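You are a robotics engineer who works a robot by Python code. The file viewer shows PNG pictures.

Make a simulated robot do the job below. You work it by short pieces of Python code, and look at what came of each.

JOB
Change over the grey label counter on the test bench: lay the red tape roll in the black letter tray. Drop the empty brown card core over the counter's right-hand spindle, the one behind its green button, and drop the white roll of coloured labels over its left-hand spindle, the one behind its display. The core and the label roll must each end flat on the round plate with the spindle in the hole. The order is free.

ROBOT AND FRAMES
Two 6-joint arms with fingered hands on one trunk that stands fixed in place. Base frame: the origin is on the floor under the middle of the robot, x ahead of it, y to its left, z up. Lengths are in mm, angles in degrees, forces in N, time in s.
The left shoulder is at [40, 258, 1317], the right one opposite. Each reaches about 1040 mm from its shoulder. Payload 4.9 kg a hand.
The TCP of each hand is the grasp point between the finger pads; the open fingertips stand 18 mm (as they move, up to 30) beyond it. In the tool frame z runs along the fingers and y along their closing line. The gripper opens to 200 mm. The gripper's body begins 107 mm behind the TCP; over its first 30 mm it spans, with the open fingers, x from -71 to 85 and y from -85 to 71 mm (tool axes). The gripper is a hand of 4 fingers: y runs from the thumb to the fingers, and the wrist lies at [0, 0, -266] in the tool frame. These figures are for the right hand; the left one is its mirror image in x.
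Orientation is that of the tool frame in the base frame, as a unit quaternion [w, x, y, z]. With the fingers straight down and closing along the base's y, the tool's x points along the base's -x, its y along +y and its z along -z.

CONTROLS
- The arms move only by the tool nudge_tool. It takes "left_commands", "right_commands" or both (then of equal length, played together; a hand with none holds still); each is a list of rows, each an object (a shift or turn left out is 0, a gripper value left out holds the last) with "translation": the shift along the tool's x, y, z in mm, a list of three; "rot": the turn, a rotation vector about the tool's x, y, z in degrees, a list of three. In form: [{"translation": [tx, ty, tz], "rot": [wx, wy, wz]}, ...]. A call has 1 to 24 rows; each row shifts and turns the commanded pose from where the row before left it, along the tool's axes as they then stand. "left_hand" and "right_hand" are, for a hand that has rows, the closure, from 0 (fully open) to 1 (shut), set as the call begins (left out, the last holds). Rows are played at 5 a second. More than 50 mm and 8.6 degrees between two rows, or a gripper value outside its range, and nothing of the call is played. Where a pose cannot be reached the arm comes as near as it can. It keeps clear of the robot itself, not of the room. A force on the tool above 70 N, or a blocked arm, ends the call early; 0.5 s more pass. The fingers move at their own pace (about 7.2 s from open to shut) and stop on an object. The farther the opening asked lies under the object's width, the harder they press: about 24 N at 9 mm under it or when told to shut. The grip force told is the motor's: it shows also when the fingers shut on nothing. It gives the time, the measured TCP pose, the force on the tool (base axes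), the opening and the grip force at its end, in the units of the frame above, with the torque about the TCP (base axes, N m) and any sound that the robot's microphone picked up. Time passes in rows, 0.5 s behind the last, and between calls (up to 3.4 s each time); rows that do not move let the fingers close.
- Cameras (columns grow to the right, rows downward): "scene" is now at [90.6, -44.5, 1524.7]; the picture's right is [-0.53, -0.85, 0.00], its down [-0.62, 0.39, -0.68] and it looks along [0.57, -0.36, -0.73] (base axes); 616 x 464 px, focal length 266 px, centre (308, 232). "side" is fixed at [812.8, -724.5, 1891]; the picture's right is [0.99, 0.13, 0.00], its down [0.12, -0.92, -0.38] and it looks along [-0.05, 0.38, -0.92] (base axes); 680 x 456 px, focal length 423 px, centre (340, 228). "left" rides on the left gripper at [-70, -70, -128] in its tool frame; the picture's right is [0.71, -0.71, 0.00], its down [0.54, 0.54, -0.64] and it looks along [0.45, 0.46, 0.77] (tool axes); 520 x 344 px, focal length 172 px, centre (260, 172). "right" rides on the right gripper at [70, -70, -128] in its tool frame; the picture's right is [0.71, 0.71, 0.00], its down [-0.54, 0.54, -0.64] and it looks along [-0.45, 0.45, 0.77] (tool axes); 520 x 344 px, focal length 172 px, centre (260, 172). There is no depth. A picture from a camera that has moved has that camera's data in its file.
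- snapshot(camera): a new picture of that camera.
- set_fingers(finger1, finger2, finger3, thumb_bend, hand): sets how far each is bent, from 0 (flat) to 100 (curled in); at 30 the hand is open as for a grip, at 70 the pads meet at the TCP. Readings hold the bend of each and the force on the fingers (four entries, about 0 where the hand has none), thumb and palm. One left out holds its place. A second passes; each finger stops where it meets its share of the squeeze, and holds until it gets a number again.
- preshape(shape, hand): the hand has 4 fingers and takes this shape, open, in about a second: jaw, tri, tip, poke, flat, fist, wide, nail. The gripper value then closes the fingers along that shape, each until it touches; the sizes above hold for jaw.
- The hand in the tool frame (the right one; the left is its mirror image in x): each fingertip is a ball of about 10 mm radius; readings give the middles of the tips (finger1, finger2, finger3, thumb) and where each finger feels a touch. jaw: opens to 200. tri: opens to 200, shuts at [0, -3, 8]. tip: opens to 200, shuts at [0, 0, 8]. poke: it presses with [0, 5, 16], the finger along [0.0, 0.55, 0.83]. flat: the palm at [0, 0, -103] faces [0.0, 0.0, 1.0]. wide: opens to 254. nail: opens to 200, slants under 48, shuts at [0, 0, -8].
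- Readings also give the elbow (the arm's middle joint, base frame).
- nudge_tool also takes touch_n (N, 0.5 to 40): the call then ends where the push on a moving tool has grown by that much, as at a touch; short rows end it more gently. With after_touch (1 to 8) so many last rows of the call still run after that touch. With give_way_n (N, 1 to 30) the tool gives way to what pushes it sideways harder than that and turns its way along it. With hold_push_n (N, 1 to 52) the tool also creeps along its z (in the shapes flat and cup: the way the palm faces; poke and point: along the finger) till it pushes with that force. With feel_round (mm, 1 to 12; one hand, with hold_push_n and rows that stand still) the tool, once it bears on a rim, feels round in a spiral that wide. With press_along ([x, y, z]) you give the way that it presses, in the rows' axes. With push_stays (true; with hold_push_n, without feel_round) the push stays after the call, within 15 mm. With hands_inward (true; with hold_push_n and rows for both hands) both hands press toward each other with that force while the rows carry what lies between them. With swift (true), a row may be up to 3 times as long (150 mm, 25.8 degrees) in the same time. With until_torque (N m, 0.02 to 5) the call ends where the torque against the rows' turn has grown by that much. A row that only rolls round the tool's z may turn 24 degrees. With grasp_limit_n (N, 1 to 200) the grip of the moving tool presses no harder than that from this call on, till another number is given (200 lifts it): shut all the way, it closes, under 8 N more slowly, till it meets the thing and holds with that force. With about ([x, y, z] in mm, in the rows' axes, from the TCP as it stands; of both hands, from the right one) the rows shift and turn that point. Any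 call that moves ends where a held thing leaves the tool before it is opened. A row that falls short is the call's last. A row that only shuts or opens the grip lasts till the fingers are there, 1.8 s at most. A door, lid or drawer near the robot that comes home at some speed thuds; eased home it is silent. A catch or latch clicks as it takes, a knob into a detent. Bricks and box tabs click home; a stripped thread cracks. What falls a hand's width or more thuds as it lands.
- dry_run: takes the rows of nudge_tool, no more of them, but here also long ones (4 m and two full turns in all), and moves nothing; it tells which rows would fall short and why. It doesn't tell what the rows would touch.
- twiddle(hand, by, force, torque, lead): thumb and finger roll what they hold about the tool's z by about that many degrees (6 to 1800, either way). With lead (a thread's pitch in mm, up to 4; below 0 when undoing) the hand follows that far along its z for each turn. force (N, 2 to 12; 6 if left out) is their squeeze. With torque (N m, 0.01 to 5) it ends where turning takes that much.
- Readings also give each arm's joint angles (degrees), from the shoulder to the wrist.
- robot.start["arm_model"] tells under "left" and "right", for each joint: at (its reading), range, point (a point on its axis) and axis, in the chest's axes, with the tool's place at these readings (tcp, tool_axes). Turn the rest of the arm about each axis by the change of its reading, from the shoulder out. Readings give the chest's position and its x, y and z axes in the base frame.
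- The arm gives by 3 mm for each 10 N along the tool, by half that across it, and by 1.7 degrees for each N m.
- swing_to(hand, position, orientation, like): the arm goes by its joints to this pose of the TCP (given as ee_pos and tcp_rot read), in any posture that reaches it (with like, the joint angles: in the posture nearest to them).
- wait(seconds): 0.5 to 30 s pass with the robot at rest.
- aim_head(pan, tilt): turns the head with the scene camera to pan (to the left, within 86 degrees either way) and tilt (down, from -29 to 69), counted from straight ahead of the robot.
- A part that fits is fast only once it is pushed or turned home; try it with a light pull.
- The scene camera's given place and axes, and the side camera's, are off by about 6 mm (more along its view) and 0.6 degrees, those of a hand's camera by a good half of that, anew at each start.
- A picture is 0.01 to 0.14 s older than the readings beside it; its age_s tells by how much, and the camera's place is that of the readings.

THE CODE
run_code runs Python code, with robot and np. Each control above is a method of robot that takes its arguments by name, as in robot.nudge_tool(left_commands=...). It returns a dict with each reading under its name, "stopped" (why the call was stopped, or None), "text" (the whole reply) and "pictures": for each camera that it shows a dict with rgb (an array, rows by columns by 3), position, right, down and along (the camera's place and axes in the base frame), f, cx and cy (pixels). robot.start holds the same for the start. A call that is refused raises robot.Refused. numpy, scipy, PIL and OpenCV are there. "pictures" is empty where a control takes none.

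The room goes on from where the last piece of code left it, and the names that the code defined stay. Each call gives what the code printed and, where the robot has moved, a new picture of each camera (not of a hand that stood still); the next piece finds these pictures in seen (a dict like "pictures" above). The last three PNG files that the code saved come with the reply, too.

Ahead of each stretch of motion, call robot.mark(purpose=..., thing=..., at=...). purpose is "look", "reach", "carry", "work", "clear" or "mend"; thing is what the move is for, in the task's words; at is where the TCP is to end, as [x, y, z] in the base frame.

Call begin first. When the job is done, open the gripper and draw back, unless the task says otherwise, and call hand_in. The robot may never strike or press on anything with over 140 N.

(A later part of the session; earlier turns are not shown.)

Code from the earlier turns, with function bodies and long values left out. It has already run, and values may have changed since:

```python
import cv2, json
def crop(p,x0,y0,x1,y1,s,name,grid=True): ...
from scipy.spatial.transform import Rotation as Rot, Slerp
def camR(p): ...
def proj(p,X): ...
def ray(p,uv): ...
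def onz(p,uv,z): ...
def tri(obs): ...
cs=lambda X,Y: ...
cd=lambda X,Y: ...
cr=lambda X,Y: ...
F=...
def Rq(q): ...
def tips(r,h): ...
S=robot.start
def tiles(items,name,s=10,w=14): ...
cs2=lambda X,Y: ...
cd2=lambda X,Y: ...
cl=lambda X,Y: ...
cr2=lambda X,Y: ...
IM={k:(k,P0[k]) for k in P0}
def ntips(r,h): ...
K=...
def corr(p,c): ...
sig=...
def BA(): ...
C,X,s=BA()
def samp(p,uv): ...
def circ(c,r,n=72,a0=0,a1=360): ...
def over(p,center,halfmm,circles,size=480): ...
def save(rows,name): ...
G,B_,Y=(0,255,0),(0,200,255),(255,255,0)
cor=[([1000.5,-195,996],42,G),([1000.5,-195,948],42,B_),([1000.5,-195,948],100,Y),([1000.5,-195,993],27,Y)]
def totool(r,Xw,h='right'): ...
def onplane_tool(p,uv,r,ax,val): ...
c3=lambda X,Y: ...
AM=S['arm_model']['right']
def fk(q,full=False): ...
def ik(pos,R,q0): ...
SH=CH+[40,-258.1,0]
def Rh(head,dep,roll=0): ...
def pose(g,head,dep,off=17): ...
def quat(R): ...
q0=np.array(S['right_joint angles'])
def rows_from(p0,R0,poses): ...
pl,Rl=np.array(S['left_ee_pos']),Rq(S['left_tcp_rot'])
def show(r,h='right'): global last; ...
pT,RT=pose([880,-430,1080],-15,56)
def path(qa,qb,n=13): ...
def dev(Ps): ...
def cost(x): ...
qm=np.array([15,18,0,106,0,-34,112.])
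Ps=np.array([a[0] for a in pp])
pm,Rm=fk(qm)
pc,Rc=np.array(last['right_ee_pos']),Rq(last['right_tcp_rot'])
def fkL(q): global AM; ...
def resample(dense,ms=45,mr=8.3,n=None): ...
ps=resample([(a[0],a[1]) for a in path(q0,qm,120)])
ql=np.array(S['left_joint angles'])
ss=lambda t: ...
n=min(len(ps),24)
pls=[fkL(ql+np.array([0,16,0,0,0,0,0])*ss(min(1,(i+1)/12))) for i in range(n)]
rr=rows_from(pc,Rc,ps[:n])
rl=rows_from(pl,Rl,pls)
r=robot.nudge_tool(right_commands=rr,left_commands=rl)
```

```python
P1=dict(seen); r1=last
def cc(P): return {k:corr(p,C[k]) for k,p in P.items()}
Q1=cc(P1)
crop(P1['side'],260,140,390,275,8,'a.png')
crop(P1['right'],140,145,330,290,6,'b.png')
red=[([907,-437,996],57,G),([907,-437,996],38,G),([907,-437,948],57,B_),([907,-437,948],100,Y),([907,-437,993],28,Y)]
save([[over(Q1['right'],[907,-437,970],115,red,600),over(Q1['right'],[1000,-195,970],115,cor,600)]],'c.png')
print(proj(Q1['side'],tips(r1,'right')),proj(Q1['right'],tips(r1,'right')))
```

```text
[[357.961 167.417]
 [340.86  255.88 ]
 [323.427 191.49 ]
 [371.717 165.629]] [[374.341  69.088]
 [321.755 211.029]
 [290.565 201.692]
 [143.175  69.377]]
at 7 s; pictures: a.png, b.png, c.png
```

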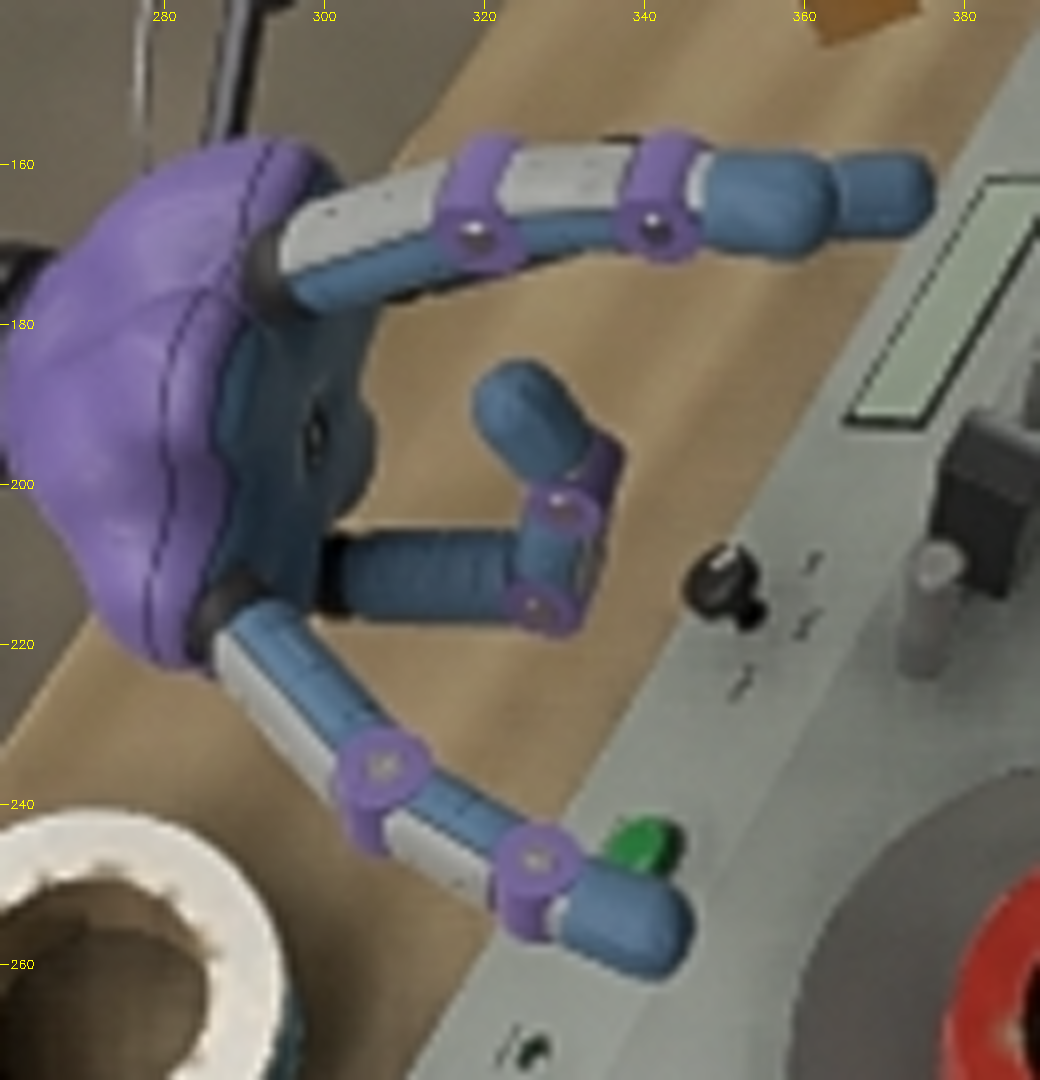

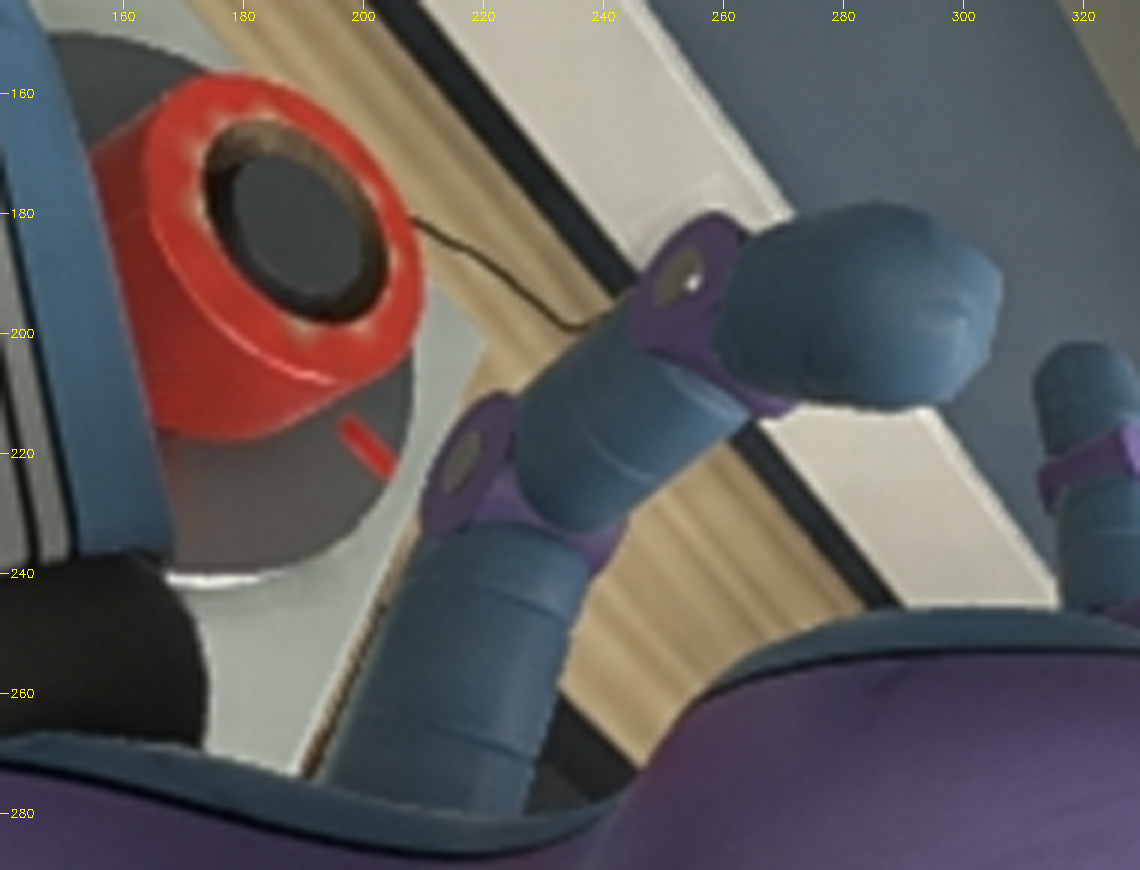

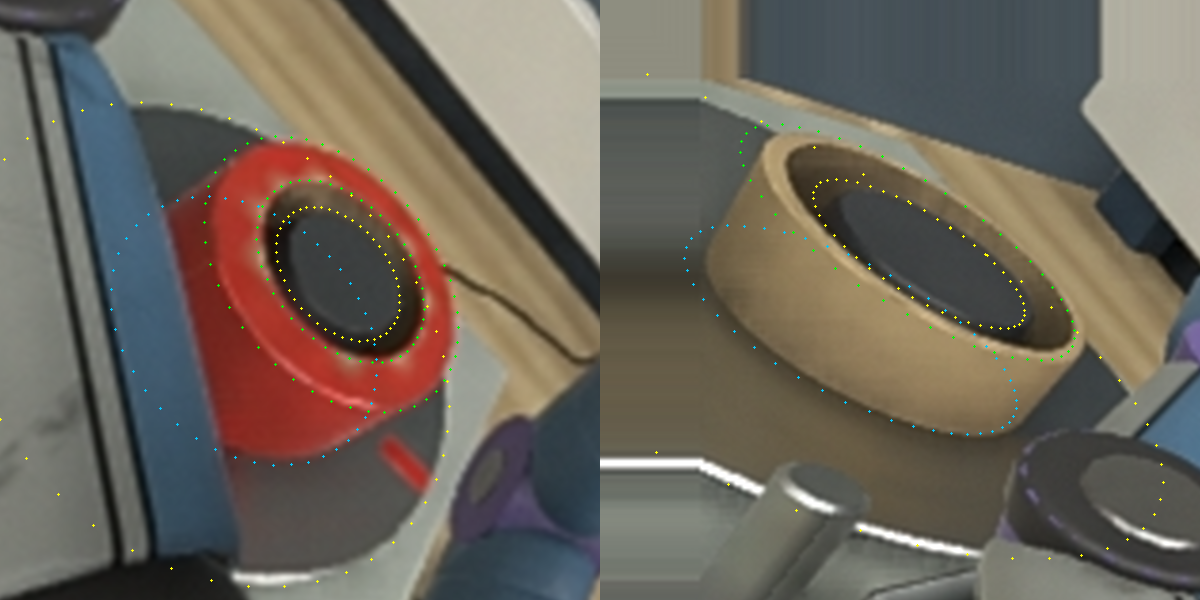

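```python
def proj(p,X):
    c=(np.atleast_2d(X)-p['position'])@camR(p); n=c[:,:2]/c[:,2:]
    n=n*(1+p.get('k',0)*(n**2).sum(1,keepdims=True))
    return n*p['f']+[p['cx'],p['cy']]
def ray(p,uv):
    m=(np.array(uv[:2],float)-[p['cx'],p['cy']])/p['f']; n=m
    for _ in range(8): n=m/(1+p.get('k',0)*(n@n))
    d=camR(p)@np.r_[n,1]; return d/np.linalg.norm(d)
def corr(p,c):
    R=camR(p); R2=R@Rot.from_rotvec(np.radians(c[3:6])).as_matrix()
    q=dict(p); q['position']=p['position']+R@c[:3]; q['right'],q['down'],q['along']=R2.T; q['k']=c[6]
    return q
for c in sig: sig[c][6]=.02
def unover(p,center,halfmm,size,XY):
    uv=proj(p,center)[0]; d=(np.array(center)-p['position'])@p['along']; w=halfmm*p['f']/d
    return uv-w+np.array(XY)*2*w/size
cb=lambda X,Y:np.array([140+X/6,145+Y/6]); ca=lambda X,Y:np.array([260+X/8,140+Y/8])
IM['r1']=('right',P1['right'])
F['mR']['r1']=cb(368,449); F['red']['r1']=cb(296,222)
F['postL']['r1']=unover(Q1['right'],[1000,-195,970],115,600,(226,488))
F['core']['r1']=unover(Q1['right'],[1000,-195,970],115,600,(337,249))
F['cornBR']=dict(scene=cs(696,91),side=cd(750,906),r1=cb(489,345))
T1=tips(r1,'right')
K+=[('side',T1[0],ca(785,203),.6),('side',T1[1],ca(645,930),.6),('side',T1[2],ca(518,405),.6),('side',T1[3],ca(893,195),.6)]
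C,X,s=BA(); print(C,s.cost); Q={k:corr(p,C[c]) for k,(c,p) in IM.items()}; Q1=cc(P1)
for n in X: print(n,X[n].round(1),[(proj(Q[c],X[n])[0]-uv).round(1).tolist() for c,uv in F[n].items()])
print([(c,(proj(Q[c],Xi)[0]-uv).round(1).tolist()) for c,Xi,uv,s_ in K])
print('pip',onplane_tool(Q1['side'],ca(537,609),r1,1,12),onplane_tool(Q1['right'],cb(461,458),r1,1,-12))
print('dip',onplane_tool(Q1['side'],ca(562,509),r1,1,12),onplane_tool(Q1['right'],cb(677,276),r1,1,-12))
```

```text
{'scene': array([ 5.402,  1.388, -9.48 , -1.013,  0.105,  0.324,  0.003]), 'side': array([-6.038,  1.696,  5.624,  0.072, -0.264, -0.081, -0.008]), 'right': array([ 0.201, -0.632, -0.343, -0.26 , -0.151, -0.099, -0.005]), 'left': array([ 2.528, -0.95 ,  4.629,  0.164, -0.035,  0.227,  0.007])} 40.98197568726729
green [ 757.1 -378.9  924.3] [[0.2, -0.1], [0.1, 0.0], [0.3, -0.0]]
led [ 732.8 -444.2  922. ] [[-0.1, -0.2], [-0.0, 0.0], [0.1, -0.2]]
knob [ 769.2 -287.2  926.1] [[0.1, -0.2], [0.1, 0.1], [0.4, -0.2]]
dTL [ 863.6 -128.1  928.3] [[0.1, 0.1], [-0.0, -0.2], [-0.4, 0.0]]
dTR [ 825.8 -226.   926.3] [[0.0, 0.2], [-0.0, 0.0], [-0.1, 0.3]]
dBR [ 801.2 -216.1  904.5] [[0.1, 0.0], [0.1, -0.1], [-0.0, -0.1]]
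dBL [ 838.6 -117.5  904.5] [[-0.0, -0.1], [0.0, 0.0], [0.1, -0.2]]
stick [787.8 -21.6 859.5] [[0.1, -0.1], [0.7, -0.1], [-0.0, 0.3], [0.6, 0.1]]
red [ 907.3 -437.3  993.1] [[-0.1, 0.6], [0.0, -0.1], [-0.2, 0.2], [0.1, 0.1]]
core [1000.7 -193.7  996.1] [[-1.1, 0.1], [-0.1, -0.1], [0.1, 0.1]]
label [ 596.1 -442.2  907.3] [[-0.2, 0.1], [-0.1, -0.0], [-0.2, 0.0]]
mR [ 876.7 -515.2  948. ] [[0.3, -0.1], [0.1, -0.1], [0.2, -0.7], [0.1, -0.1]]
mL [ 971.  -272.6  948. ] [[0.1, 0.0], [0.1, -0.1], [-0.0, -0.1]]
postL [ 862.3 -239.1 1008. ] [[0.2, -0.4], [0.2, 0.6], [-0.9, 0.3], [-0.2, 0.0]]
postR [ 831.7 -311.6 1007.8] [[-0.3, -0.5], [-0.2, 0.1], [0.1, -0.0]]
cornFR [ 685.7 -475.2  887.6] [[0.0, -0.4], [0.1, 0.1], [0.4, -0.3]]
trBL [ 872.8 -607.3  898.1] [[-0.2, -0.1], [-0.1, 0.0]]
trBR [ 786.  -828.5  898.2] [[-0.3, 0.0], [-0.1, 0.1]]
trFR [ 629.9 -768.   898.2] [[0.0, 0.5], [0.1, 0.1]]
trFL [ 715.9 -545.4  898. ] [[1.3, 0.3], [0.0, -0.5], [-0.7, 0.5]]
st2 [ 504.9 -740.6  859.6] [[0.0, 0.2], [0.1, 0.0]]
scr1 [ 608.5 -627.9  859.6] [[0.0, 0.1], [0.0, 0.0]]
cornFL [865.7 -12.8 886. ] [[-1.0, -0.0], [-0.7, 0.2], [-0.1, -0.1]]
tabc [736.6 142.  856.7] [[0.2, 0.1], [-0.3, -0.2], [-0.4, -0.0]]
gr2 [  541.2 -1045.8   890.1] [[0.1, 0.0], [0.0, 0.0]]
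cornBR [ 966.  -588.8  937.2] [[-0.0, 0.1], [0.1, -0.1], [0.1, 0.1]]
[('scene', [0.0, 0.4]), ('scene', [0.1, 0.5]), ('scene', [-0.3, 0.2]), ('scene', [-0.4, -0.3]), ('scene', [0.7, -0.1]), ('scene', [0.1, -0.3]), ('scene', [-0.0, 0.0]), ('side', [-0.2, -0.2]), ('side', [0.7, 0.6]), ('side', [0.6, -0.5]), ('side', [-1.1, -0.2]), ('side', [-0.8, -0.4]), ('side', [0.1, -0.6]), ('right', [0.5, -0.3]), ('right', [0.1, -0.7]), ('right', [-0.8, -0.4]), ('right', [1.7, -0.1]), ('left', [-0.1, -1.1]), ('left', [1.0, -0.0]), ('left', [-0.3, 1.6]), ('left', [-0.4, 1.0]), ('side', [-0.0, 1.6]), ('side', [0.3, -0.6]), ('side', [-1.3, 0.6]), ('side', [0.1, 1.0])]
pip [-33.041  12.    -48.786] [-35.883 -12.    -47.474]
dip [  9.007  12.    -40.896] [  4.752 -12.    -42.347]
at 7 s; pictures: none, as the robot has not moved
```

```python
def cur(): return np.array(last['right_ee_pos']),Rq(last['right_tcp_rot'])
def plan(wps,vmax=45,rmax=8.2,v0=15,v1=8,acc=12,blend=30,start=None):
    W=[start or cur()]+list(wps)
    d=np.r_[0,np.cumsum([max(np.linalg.norm(b[0]-a[0]),np.degrees((a[1].inv()*b[1]).magnitude())*vmax/rmax,1e-6) for a,b in zip(W,W[1:])])]
    Pw=np.array([w[0] for w in W]); sl=Slerp(d,Rot.concatenate([w[1] for w in W])); Lt=d[-1]
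    sg=np.linspace(0,Lt,600); v=np.minimum(vmax,np.minimum(np.sqrt(v0**2+2*acc*sg),np.sqrt(v1**2+acc*(Lt-sg))))
    t=np.r_[0,np.cumsum(np.diff(sg)/((v[1:]+v[:-1])/2))]; n=max(1,int(np.ceil(t[-1])))
    out=[]
    for s_ in np.interp(np.linspace(0,t[-1],n+1)[1:],t,sg):
        b=min(blend,s_,Lt-s_); u=np.clip(s_+np.linspace(-b,b,15),0,Lt)
        out.append((np.array([np.interp(u,d,Pw[:,k]).mean() for k in range(3)]),sl(u).mean()))
    return out
def go(wps,dry=False,kw={},**a):
    ps=plan(wps,**a); rows=rows_from(*cur(),ps)
    t=robot.dry_run(right_commands=rows)['text']; print(len(rows),'rows;',t.split('\n')[0])
    if dry or 'every row' not in t:
        for p,R in ps: print(p.round(0),R.apply([0,0,1]).round(2))
        return
    r=robot.nudge_tool(right_commands=rows,**kw); show(r)
    p,R=cur(); print('err',(p-wps[-1][0]).round(1),np.degrees((R*wps[-1][1].inv()).as_rotvec()).round(1)); return r
gRed=[907.3,-437.3,979]
robot.mark(purpose='reach',thing='red tape roll',at=pose(gRed,-21,57,13.5)[0].tolist())
go([pose([895,-433,1050],-21,55,13.5),pose(gRed,-21,57,13.5)])
Q2=cc(last['pictures']) if last['pictures'] else None
print(tips(last,'right'))
```

```text
13 rows; every row is in reach
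t 10.1 stopped None
  right_ee_pos [900.6, -435.8, 989.9]
  right_tcp_rot [0.051, 0.943, -0.175, 0.278]
  right_ft_force [-0.6, 0.6, -0.4]
  right_wrist_torque [-0.02, 0.03, 0.02]
  right_finger_gap 140.1
  right_finger_force 0.0
  right_shape fingers
  right_bend [30.0, 30.0, 100.0, 32.0]
  right_finger forces [0.0, 0.0, 0.0, 0.0, 0.0, 0.0]
  right_fingertips [[110.3, -1.8, 8.4], [-0.3, 108.5, 8.0], [26.1, 0.3, -57.0], [-0.4, -110.2, 7.9]]
  right_joint angles [60.2, 10.5, 0.0, 41.3, 21.7, -82.9, 127.3]
  right_elbow [374.6, -324.9, 1162.9]
  right joints allow a turn about the tool's z of [40.0, -300.0]
err [ 0.2 -1.1 -0.4] [ 0.1  0.1 -0. ]
[[ 991.99  -469.03  1042.659]
 [ 865.521 -538.546  982.895]
 [ 892.083 -432.925 1051.944]
 [ 943.794 -334.333  983.168]]
at 10 s; pictures: scene, right, side
```

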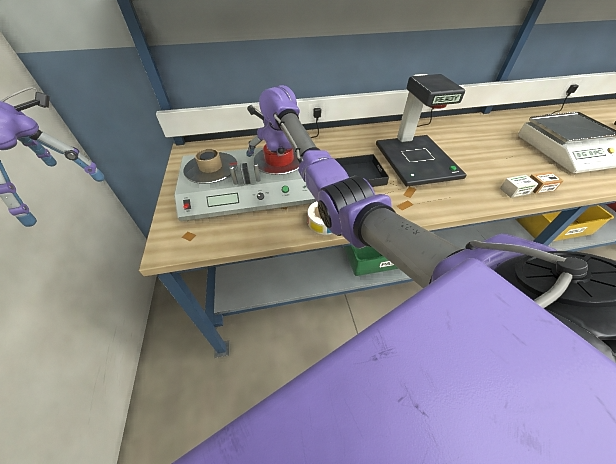

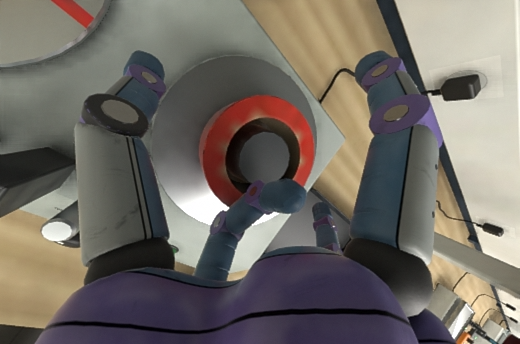

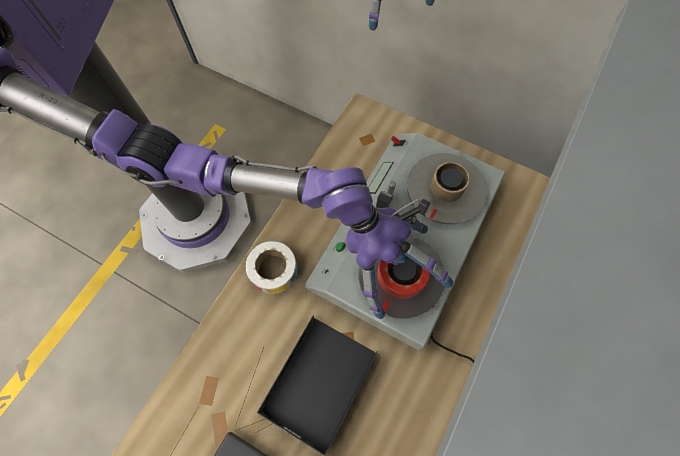

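```python
P2=dict(seen); r2=last; Q2=cc(P2)
red=[([907.3,-437.3,996],55,G),([907.3,-437.3,996],38,G),([907.3,-437.3,948],55,B_),([907.3,-437.3,948],99,Y),([907.3,-437.3,993],26,Y)]
save([[over(Q2['right'],[907,-437,970],115,red,900)]],'a.png')
```

```text
at 10 s; pictures: a.png
```

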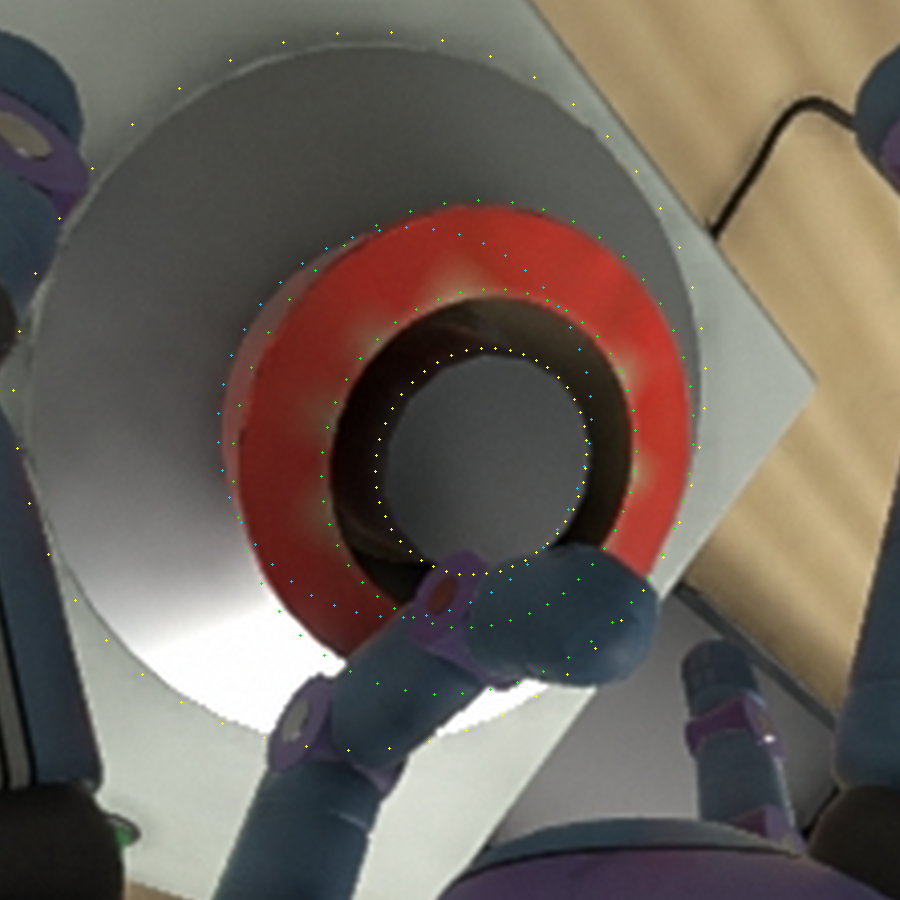

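```python
r=robot.set_fingers(finger2=58,thumb_bend=58,hand='right'); show(r)
if min(r['right_finger forces'][1],r['right_finger forces'][4])<5:
    r=robot.wait(seconds=0.7); show(r)
```

```text
t 11.3 stopped None
  left_mean force [0.1, 0.05, -0.32]
  right_ee_pos [901.9, -430.6, 990.6]
  right_tcp_rot [0.048, 0.943, -0.173, 0.28]
  right_ft_force [3.2, 7.7, -0.3]
  right_mean force [0.91, 1.79, -0.02]
  right_wrist_torque [0.12, -0.07, 0.03]
  right_finger_gap 106.4
  right_finger_force 9.6
  right_shape fingers
  right_bend [30.0, 43.0, 100.0, 56.0]
  right_finger forces [0.0, 5.6, 0.0, 0.1, 13.9, 0.0]
  right_fingertips [[110.3, -1.8, 8.4], [-0.1, 74.6, 15.0], [26.1, 0.3, -57.0], [0.6, -52.0, 11.8]]
  right_touch [None, [0.9, 66.3, 15.6], None, [-0.3, -45.4, 12.1]]
  right_joint angles [60.2, 10.3, 0.0, 41.4, 21.9, -82.7, 127.3]
  right_elbow [374.9, -325.0, 1162.4]
at 11 s; pictures: scene, right, side
```

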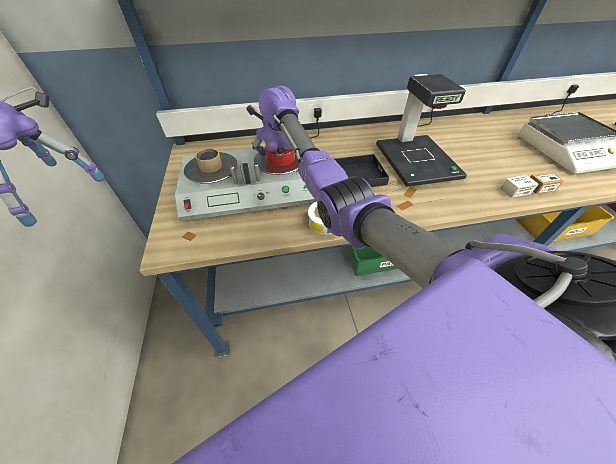

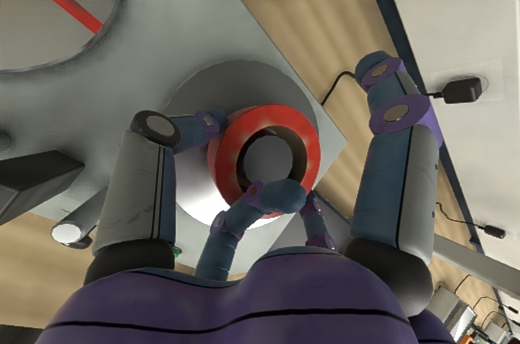

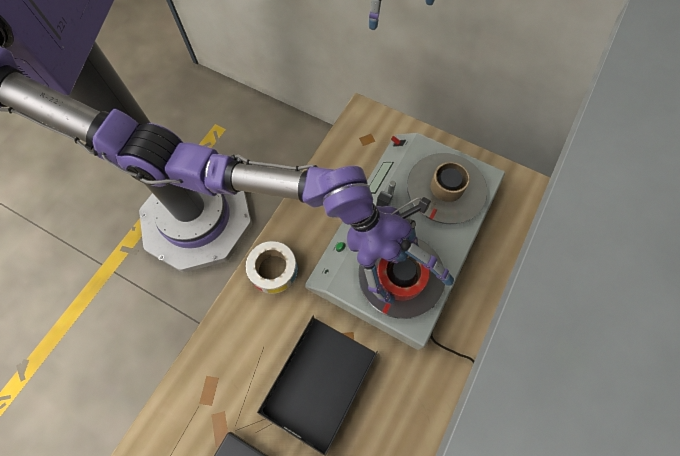

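```python
r=robot.wait(seconds=0.8); show(r)
```

```text
t 12.1 stopped None
  left_mean force [0.21, -0.01, 0.06]
  right_ee_pos [903.9, -430.3, 991.8]
  right_tcp_rot [0.045, 0.943, -0.174, 0.28]
  right_ft_force [4.7, 11.6, 1.2]
  right_mean force [4.62, 10.55, 0.68]
  right_wrist_torque [0.16, -0.05, 0.09]
  right_finger_gap 104.3
  right_finger_force 16.3
  right_shape fingers
  right_bend [30.0, 42.0, 100.0, 57.0]
  right_finger forces [0.0, 9.8, 0.0, 0.0, 23.1, 0.0]
  right_fingertips [[110.3, -1.8, 8.4], [1.0, 77.3, 16.2], [26.1, 0.3, -57.0], [0.7, -47.8, 9.2]]
  right_touch [None, [2.1, 70.0, 15.8], None, [-0.8, -40.5, 10.0]]
  right_joint angles [60.3, 10.2, 0.0, 41.3, 22.1, -82.6, 127.3]
  right_elbow [373.2, -325.9, 1163.0]
at 12 s; pictures: scene, side
```

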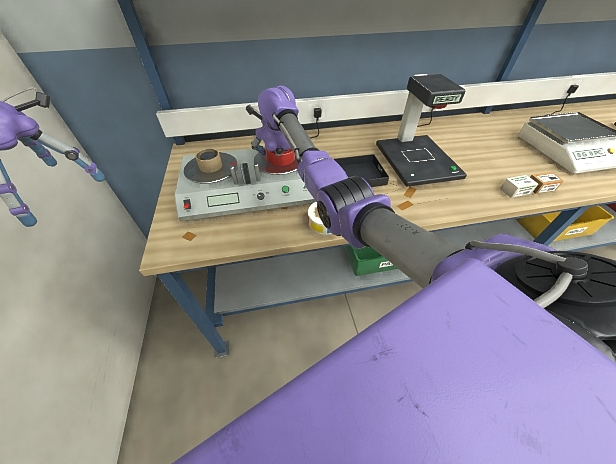

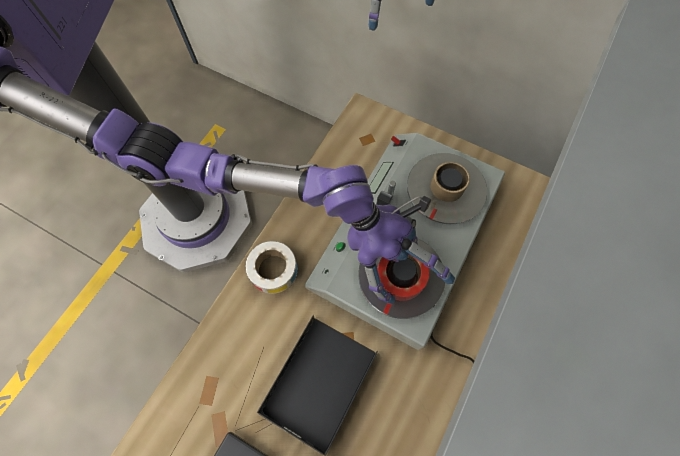

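```python
robot.mark(purpose='carry',thing='red tape roll',at=pose([751,-687,896],-21,57,13.5)[0].tolist())
p0,R0=pose(gRed,-21,57,13.5); yv=R0.apply([0,1,0]); Z=np.array([0,0,1.])
ps=[(p0-yv*a+Z*b,R0) for a,b in ((6,0),(12,1),(16,5),(16,14),(16,27),(16,44),(16,62),(16,78))]
r=robot.nudge_tool(right_commands=rows_from(p0,R0,ps)); show(r); print(ps[-1][0],tips(r,'right'))
```

```text
t 14.1 stopped None
  right_ee_pos [904.9, -419.7, 1068.1]
  right_tcp_rot [0.052, 0.943, -0.175, 0.277]
  right_ft_force [-0.5, -0.6, -1.1]
  right_wrist_torque [0.06, 0.01, 0.04]
  right_finger_gap 102.9
  right_finger_force 12.5
  right_shape fingers
  right_bend [30.0, 41.0, 100.0, 58.0]
  right_finger forces [0.0, 12.6, 0.0, 0.0, 12.5, 0.1]
  right_fingertips [[110.3, -1.8, 8.4], [-0.2, 80.8, 15.7], [26.1, 0.3, -57.0], [0.4, -43.6, 10.3]]
  right_touch [None, [1.3, 73.9, 16.4], None, [-1.3, -36.6, 10.2]]
  right_joint angles [65.2, 9.3, 0.0, 43.7, 24.0, -92.1, 130.9]
  right_elbow [388.5, -319.8, 1193.6]
  right joints allow a turn about the tool's z of [40.0, -300.0]
[ 906.17  -419.728 1068.322] [[ 996.386 -452.909 1120.705]
 [ 883.649 -498.114 1054.878]
 [ 896.524 -416.724 1130.159]
 [ 926.068 -381.139 1059.605]]
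at 14 s; pictures: scene, right, side
```

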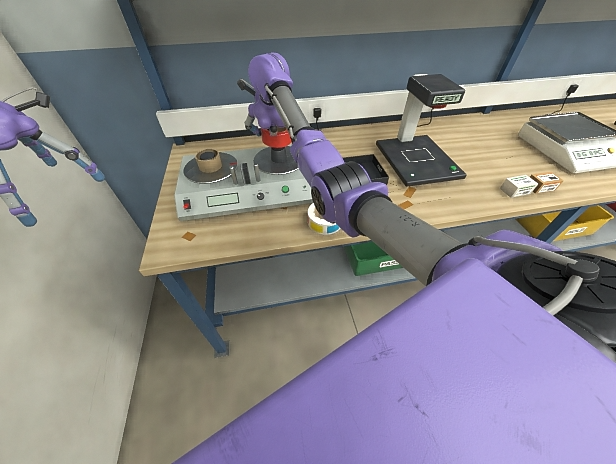

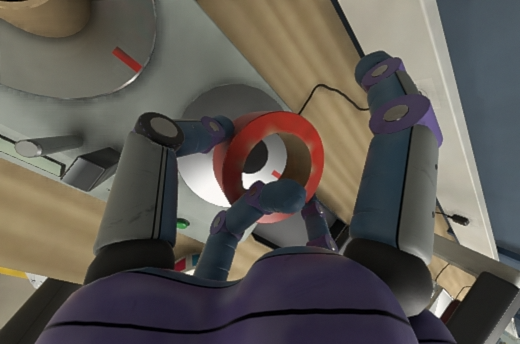

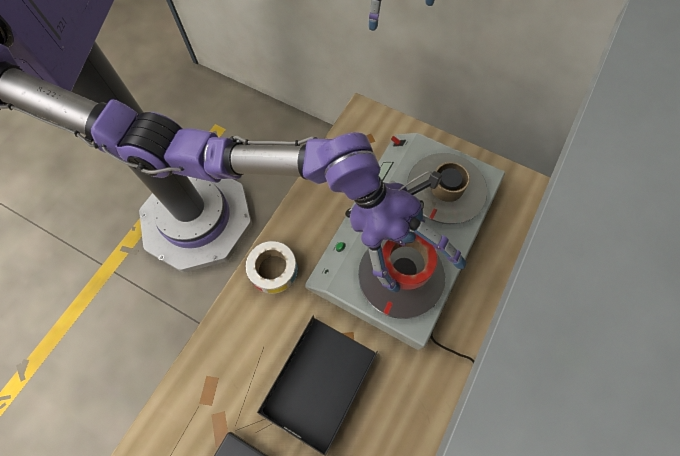

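```python
P3=dict(seen); r3=last; Q3=cc(P3)
def ring(c,tilt,dz,r,n=72):
    R=Rot.from_rotvec(np.radians([tilt[0],tilt[1],0])); a=np.linspace(0,2*np.pi,n,endpoint=False)
    return np.array(c)+R.apply(np.c_[r*np.cos(a),r*np.sin(a),np.full(n,dz)])
def over2(p,center,halfmm,sets,size=600):
    im=over(p,center,halfmm,[],size)
    uv=proj(p,center)[0]; d=(np.array(center)-p['position'])@p['along']; w=halfmm*p['f']/d; s=size/(2*w)
    for pts,col in sets:
        for q in (proj(p,pts)-(uv-w))*s: cv2.circle(im,(int(q[0]),int(q[1])),1,col,-1)
    return im
def rollsets(c,t,Ro,Ri,H): return [(ring(c,t,0,Ro),G),(ring(c,t,0,Ri),G),(ring(c,t,-H,Ro),B_),(ring(c,t,-H,Ri),B_)]
T=tips(last,'right'); g=(T[1]+T[3])/2; print(g)
c=g+[0,0,14]; sets=rollsets(c,(0,0),55,38,48)
save([[over2(Q3[k],g,90,sets,500) for k in ('right','side','scene')]],'a.png')
```

```text
[ 904.859 -439.626 1057.242]
at 14 s; pictures: a.png
```

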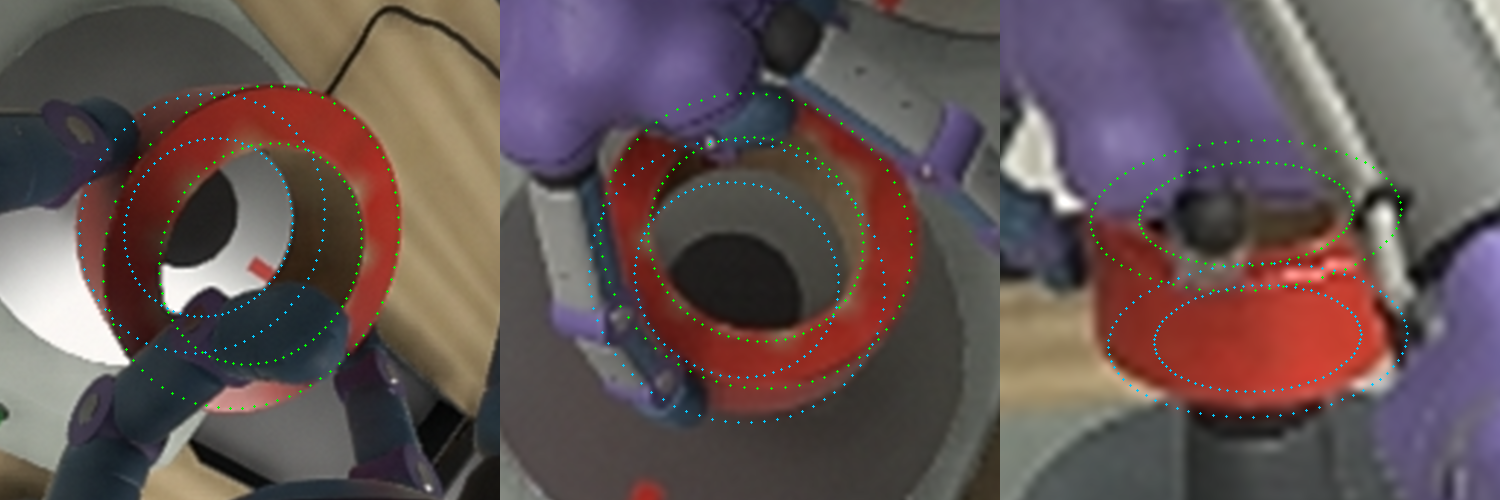

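```python
pcur,Rcur=cur(); offT=pcur-g
W=lambda x,y,z:(np.array([x,y,z])+offT,R0)
robot.mark(purpose='carry',thing='red tape roll',at=W(751,-687,895)[0].tolist())
r=go([W(850,-540,1052),W(751,-687,980),W(751,-687,908)],vmax=40)
if r and not r['stopped']:
    p,R=cur()
    r=robot.nudge_tool(right_commands=rows_from(p,R,[(p-Z*3*(i+1),R) for i in range(7)]),touch_n=3); show(r); print(tips(r,'right'))
```

```text
13 rows; every row is in reach
t 17.1 stopped None
  right_ee_pos [752.9, -667.2, 918.7]
  right_tcp_rot [0.051, 0.943, -0.175, 0.278]
  right_ft_force [-0.9, 0.5, -0.9]
  right_wrist_torque [0.02, -0.01, -0.02]
  right_finger_gap 101.4
  right_finger_force 14.1
  right_shape fingers
  right_bend [30.0, 39.0, 100.0, 58.0]
  right_finger forces [0.1, 14.4, 0.0, 0.0, 14.2, 0.1]
  right_fingertips [[110.3, -1.8, 8.4], [-0.3, 85.6, 14.8], [26.1, 0.3, -57.0], [0.0, -39.3, 8.0]]
  right_touch [None, [0.5, 78.6, 14.8], None, [-1.3, -32.0, 8.2]]
  right_joint angles [37.0, 36.4, 0.0, 59.0, 50.1, -80.3, 116.0]
  right_elbow [247.5, -479.5, 1096.3]
  right joints allow a turn about the tool's z of [50.0, -280.0]
err [ 1.9 -0.1 -0.2] [ 0.1  0.1 -0. ]
t 19.0 stopped stopped in row 7 (right hand): the force on the tool changed by as much as was asked; the commanded pose now lies on the row's line, as far along as the tool got
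  right_ee_pos [753.2, -669.7, 906.2]
  right_tcp_rot [0.053, 0.943, -0.175, 0.277]
  right_ft_force [0.7, -0.3, -0.2]
  right_wrist_torque [-0.07, 0.05, -0.06]
  right_finger_gap 101.4
  right_finger_force 14.2
  right_shape fingers
  right_bend [30.0, 39.0, 100.0, 58.0]
  right_finger forces [0.1, 14.1, 0.0, 0.0, 14.2, 0.0]
  right_fingertips [[110.3, -1.8, 8.4], [0.6, 86.1, 14.9], [26.1, 0.3, -57.0], [0.0, -39.3, 8.0]]
  right_touch [None, [1.5, 79.1, 14.8], None, [-1.5, -32.0, 8.1]]
  right_joint angles [36.7, 35.8, 0.0, 57.7, 48.9, -78.3, 114.9]
  right_elbow [248.1, -477.7, 1092.2]
  right joints allow a turn about the tool's z of [50.0, -280.0]
  stopped in row 7 (right hand) the force on the tool changed by as much as was asked; the commanded pose now lies on the row's line, as far along as the tool got
[[ 844.686 -702.861  958.836]
 [ 730.22  -753.155  894.256]
 [ 744.847 -666.602  968.256]
 [ 771.367 -634.606  899.355]]
at 19 s; pictures: scene, right, side
```

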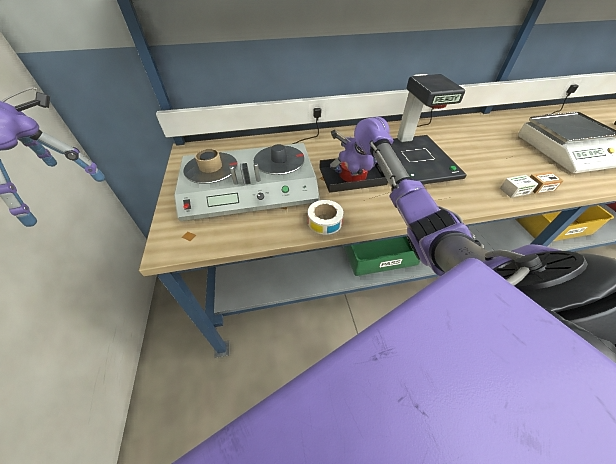

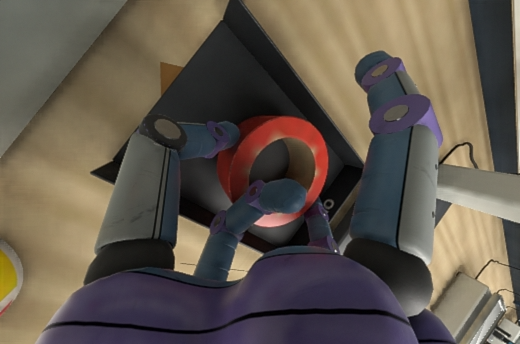

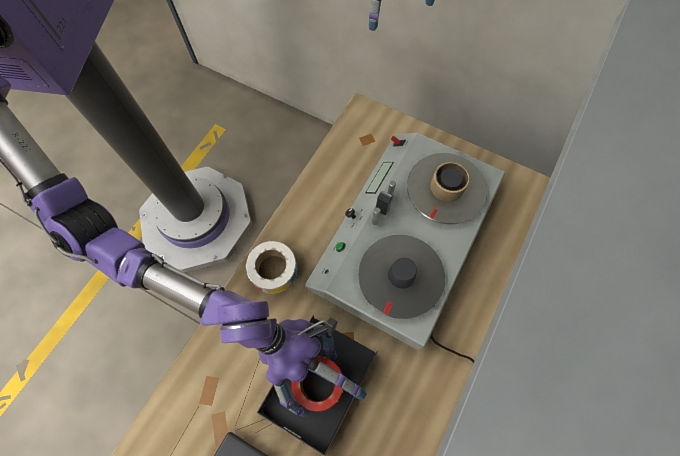

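```python
P4=dict(seen); Q4=cc(P4)
T=tips(last,'right'); g=(T[1]+T[3])/2; print(g)
sets=rollsets(g+[0,0,14],(0,0),55,38,48)
sp=[(ring([907.3,-437.3,993],(0,0),0,26),G),(ring([907.3,-437.3,946],(0,0),0,30),B_),(ring([907.3,-437.3,946],(0,0),0,98),Y)]
save([[over2(Q4[k],g,90,sets,500) for k in ('right','side','scene')],[over2(Q4[k],[907,-437,970],h,sp,500) for k,h in (('side',110),('side',60),('scene',60))]],'a.png')
```

```text
[ 750.793 -693.881  896.805]
at 19 s; pictures: a.png
```

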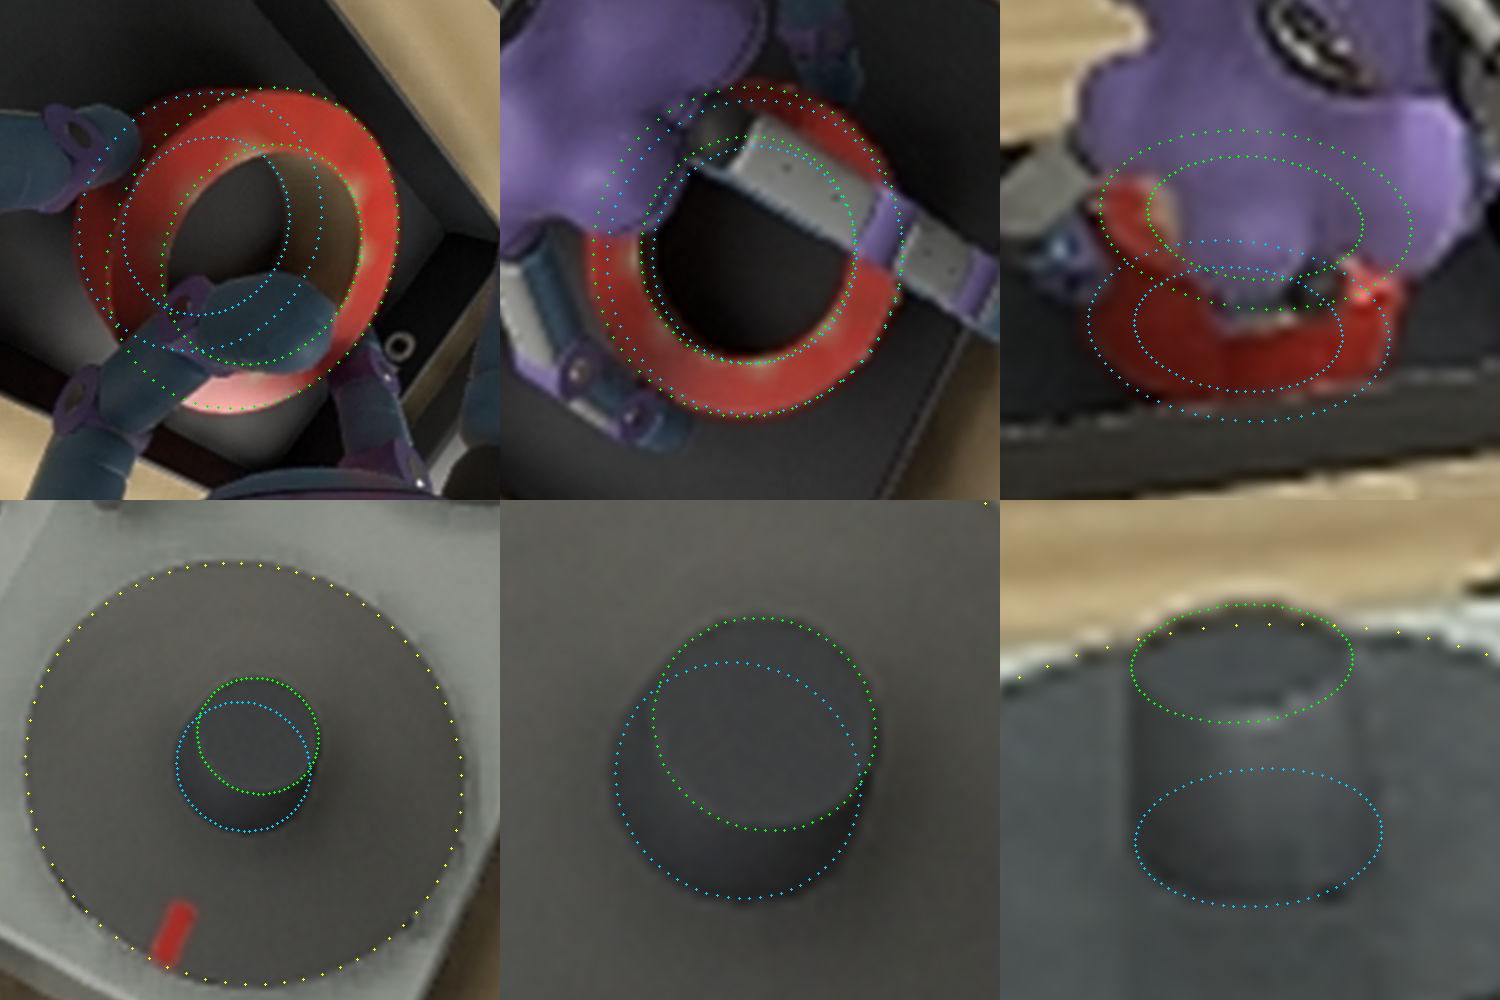

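```python
obst=np.vstack([ring([862,-238,1009],(0,0),0,8,12),ring([832,-311.5,1009],(0,0),0,8,12),ring([845.5,-275.5,1011],(0,0),0,24,12)])
def clear(p,R):
    t=R.inv().apply(obst-p); rad=np.hypot(t[:,0],t[:,1])
    return np.hypot(np.maximum(rad-78,0),np.maximum(np.maximum(t[:,2]+101,-300-t[:,2]),0)).min()
gCore=[1000.7,-194.2,981]
for h,d in ((0,40),(-5,40),(-8,40),(-5,42),(-10,38)):
    p,R=pose(gCore,h,d,11.5); q,e=ik(p,R,[64,-6,0,30,-2,-50,119]); print(h,d,round(clear(p,R),1),q.round(0),round(e,1),np.linalg.norm(fk(q,True)[2][5]-SH).round(1))
robot.mark(purpose='clear',thing='red tape roll',at=(cur()[0]+Z*90).tolist())
r=robot.set_fingers(finger2=33,thumb_bend=42,hand='right'); show(r)
```

```text
0 40 0.0 [ 66.  -5.   0.  24.   5. -46. 109.] 0.0 768.1
-5 40 1.3 [ 68.  -6.   0.  20.  -4. -46. 119.] 0.0 770.6
-8 40 4.3 [ 70.  -7.   0.  15.  -9. -44. 126.] 0.0 773.1
-5 42 4.5 [ 74.  -6.   0.  10.  -4. -43. 120.] 1.3 773.9
-10 38 3.6 [ 67.  -8.   0.  20. -13. -45. 130.] 0.0 771.0
t 20.3 stopped None
  left_mean force [-0.18, 0.06, -0.06]
  right_ee_pos [753.2, -669.7, 906.2]
  right_tcp_rot [0.051, 0.943, -0.174, 0.278]
  right_ft_force [-0.5, -0.5, 0.0]
  right_mean force [-0.09, 0.13, 0.02]
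  right_wrist_torque [-0.01, -0.02, 0.0]
  right_finger_gap 120.7
  right_finger_force 0.0
  right_shape fingers
  right_bend [30.0, 33.0, 100.0, 43.0]
  right_finger forces [0.0, 0.0, 0.1, 0.0, 0.0, 0.1]
  right_fingertips [[110.3, -1.8, 8.4], [0.0, 103.0, 9.2], [26.1, 0.3, -57.0], [-0.2, -80.2, 8.3]]
  right_joint angles [36.6, 35.9, 0.0, 57.8, 49.1, -78.3, 114.9]
  right_elbow [245.2, -477.4, 1091.7]
at 20 s; pictures: scene, right, side
```

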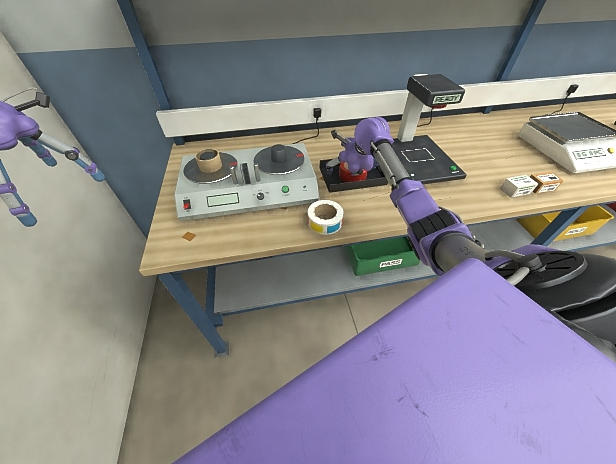

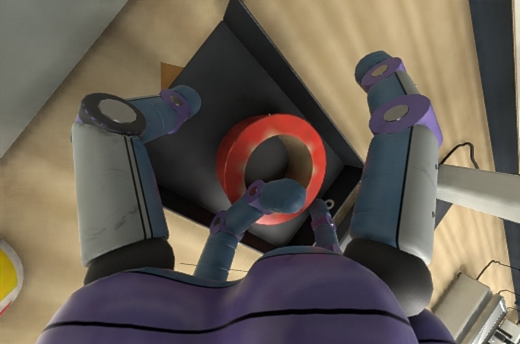

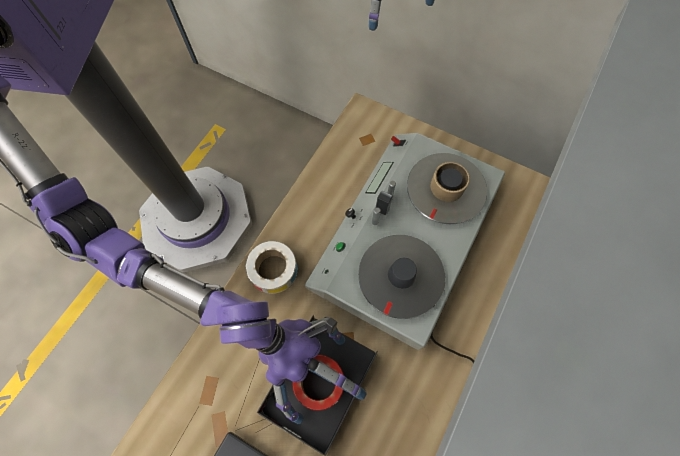

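```python
cb5=lambda X,Y:np.array([X/5,130+Y/5])
for XY in ((700,150),(690,190),(730,230),(746,280),(725,320),(690,342),(625,400),(605,455),(560,485),(510,482),(420,465),(370,487),(300,455),(272,405)):
    t=onplane_tool(Q['side'],cb5(*XY),S,2,-114); print(XY,t.round(0),np.hypot(*t[:2]).round(0),np.degrees(np.arctan2(t[1],t[0])).round(0))
def toolring(r,z,rad): return np.array(r['right_ee_pos'])+Rq(r['right_tcp_rot']).apply(ring([0,0,z],(0,0),0,rad))
ims=[]
for p,r_ in ((Q['scene'],S),(Q['side'],S),(Q1['side'],r1)):
    ims.append(over2(p,toolring(r_,-120,0)[0],110,[(toolring(r_,-103,69),G),(toolring(r_,-120,69),Y)],520))
save([ims],'a.png')
```

```text
(700, 150) [ -12.   63. -114.] 65.0 101.0
(690, 190) [ -19.   52. -114.] 55.0 110.0
(730, 230) [ -38.   48. -114.] 61.0 128.0
(746, 280) [ -53.   38. -114.] 66.0 144.0
(725, 320) [ -57.   26. -114.] 62.0 156.0
(690, 342) [ -53.   15. -114.] 55.0 164.0
(625, 400) [ -50.   -8. -114.] 51.0 -171.0
(605, 455) [ -57.  -23. -114.] 62.0 -158.0
(560, 485) [ -53.  -37. -114.] 65.0 -145.0
(510, 482) [ -41.  -43. -114.] 60.0 -133.0
(420, 465) [ -16.  -53. -114.] 55.0 -107.0
(370, 487) [  -9.  -65. -114.] 66.0 -98.0
(300, 455) [  14.  -69. -114.] 70.0 -78.0
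(272, 405) [  32.  -62. -114.] 70.0 -63.0
at 20 s; pictures: a.png
```

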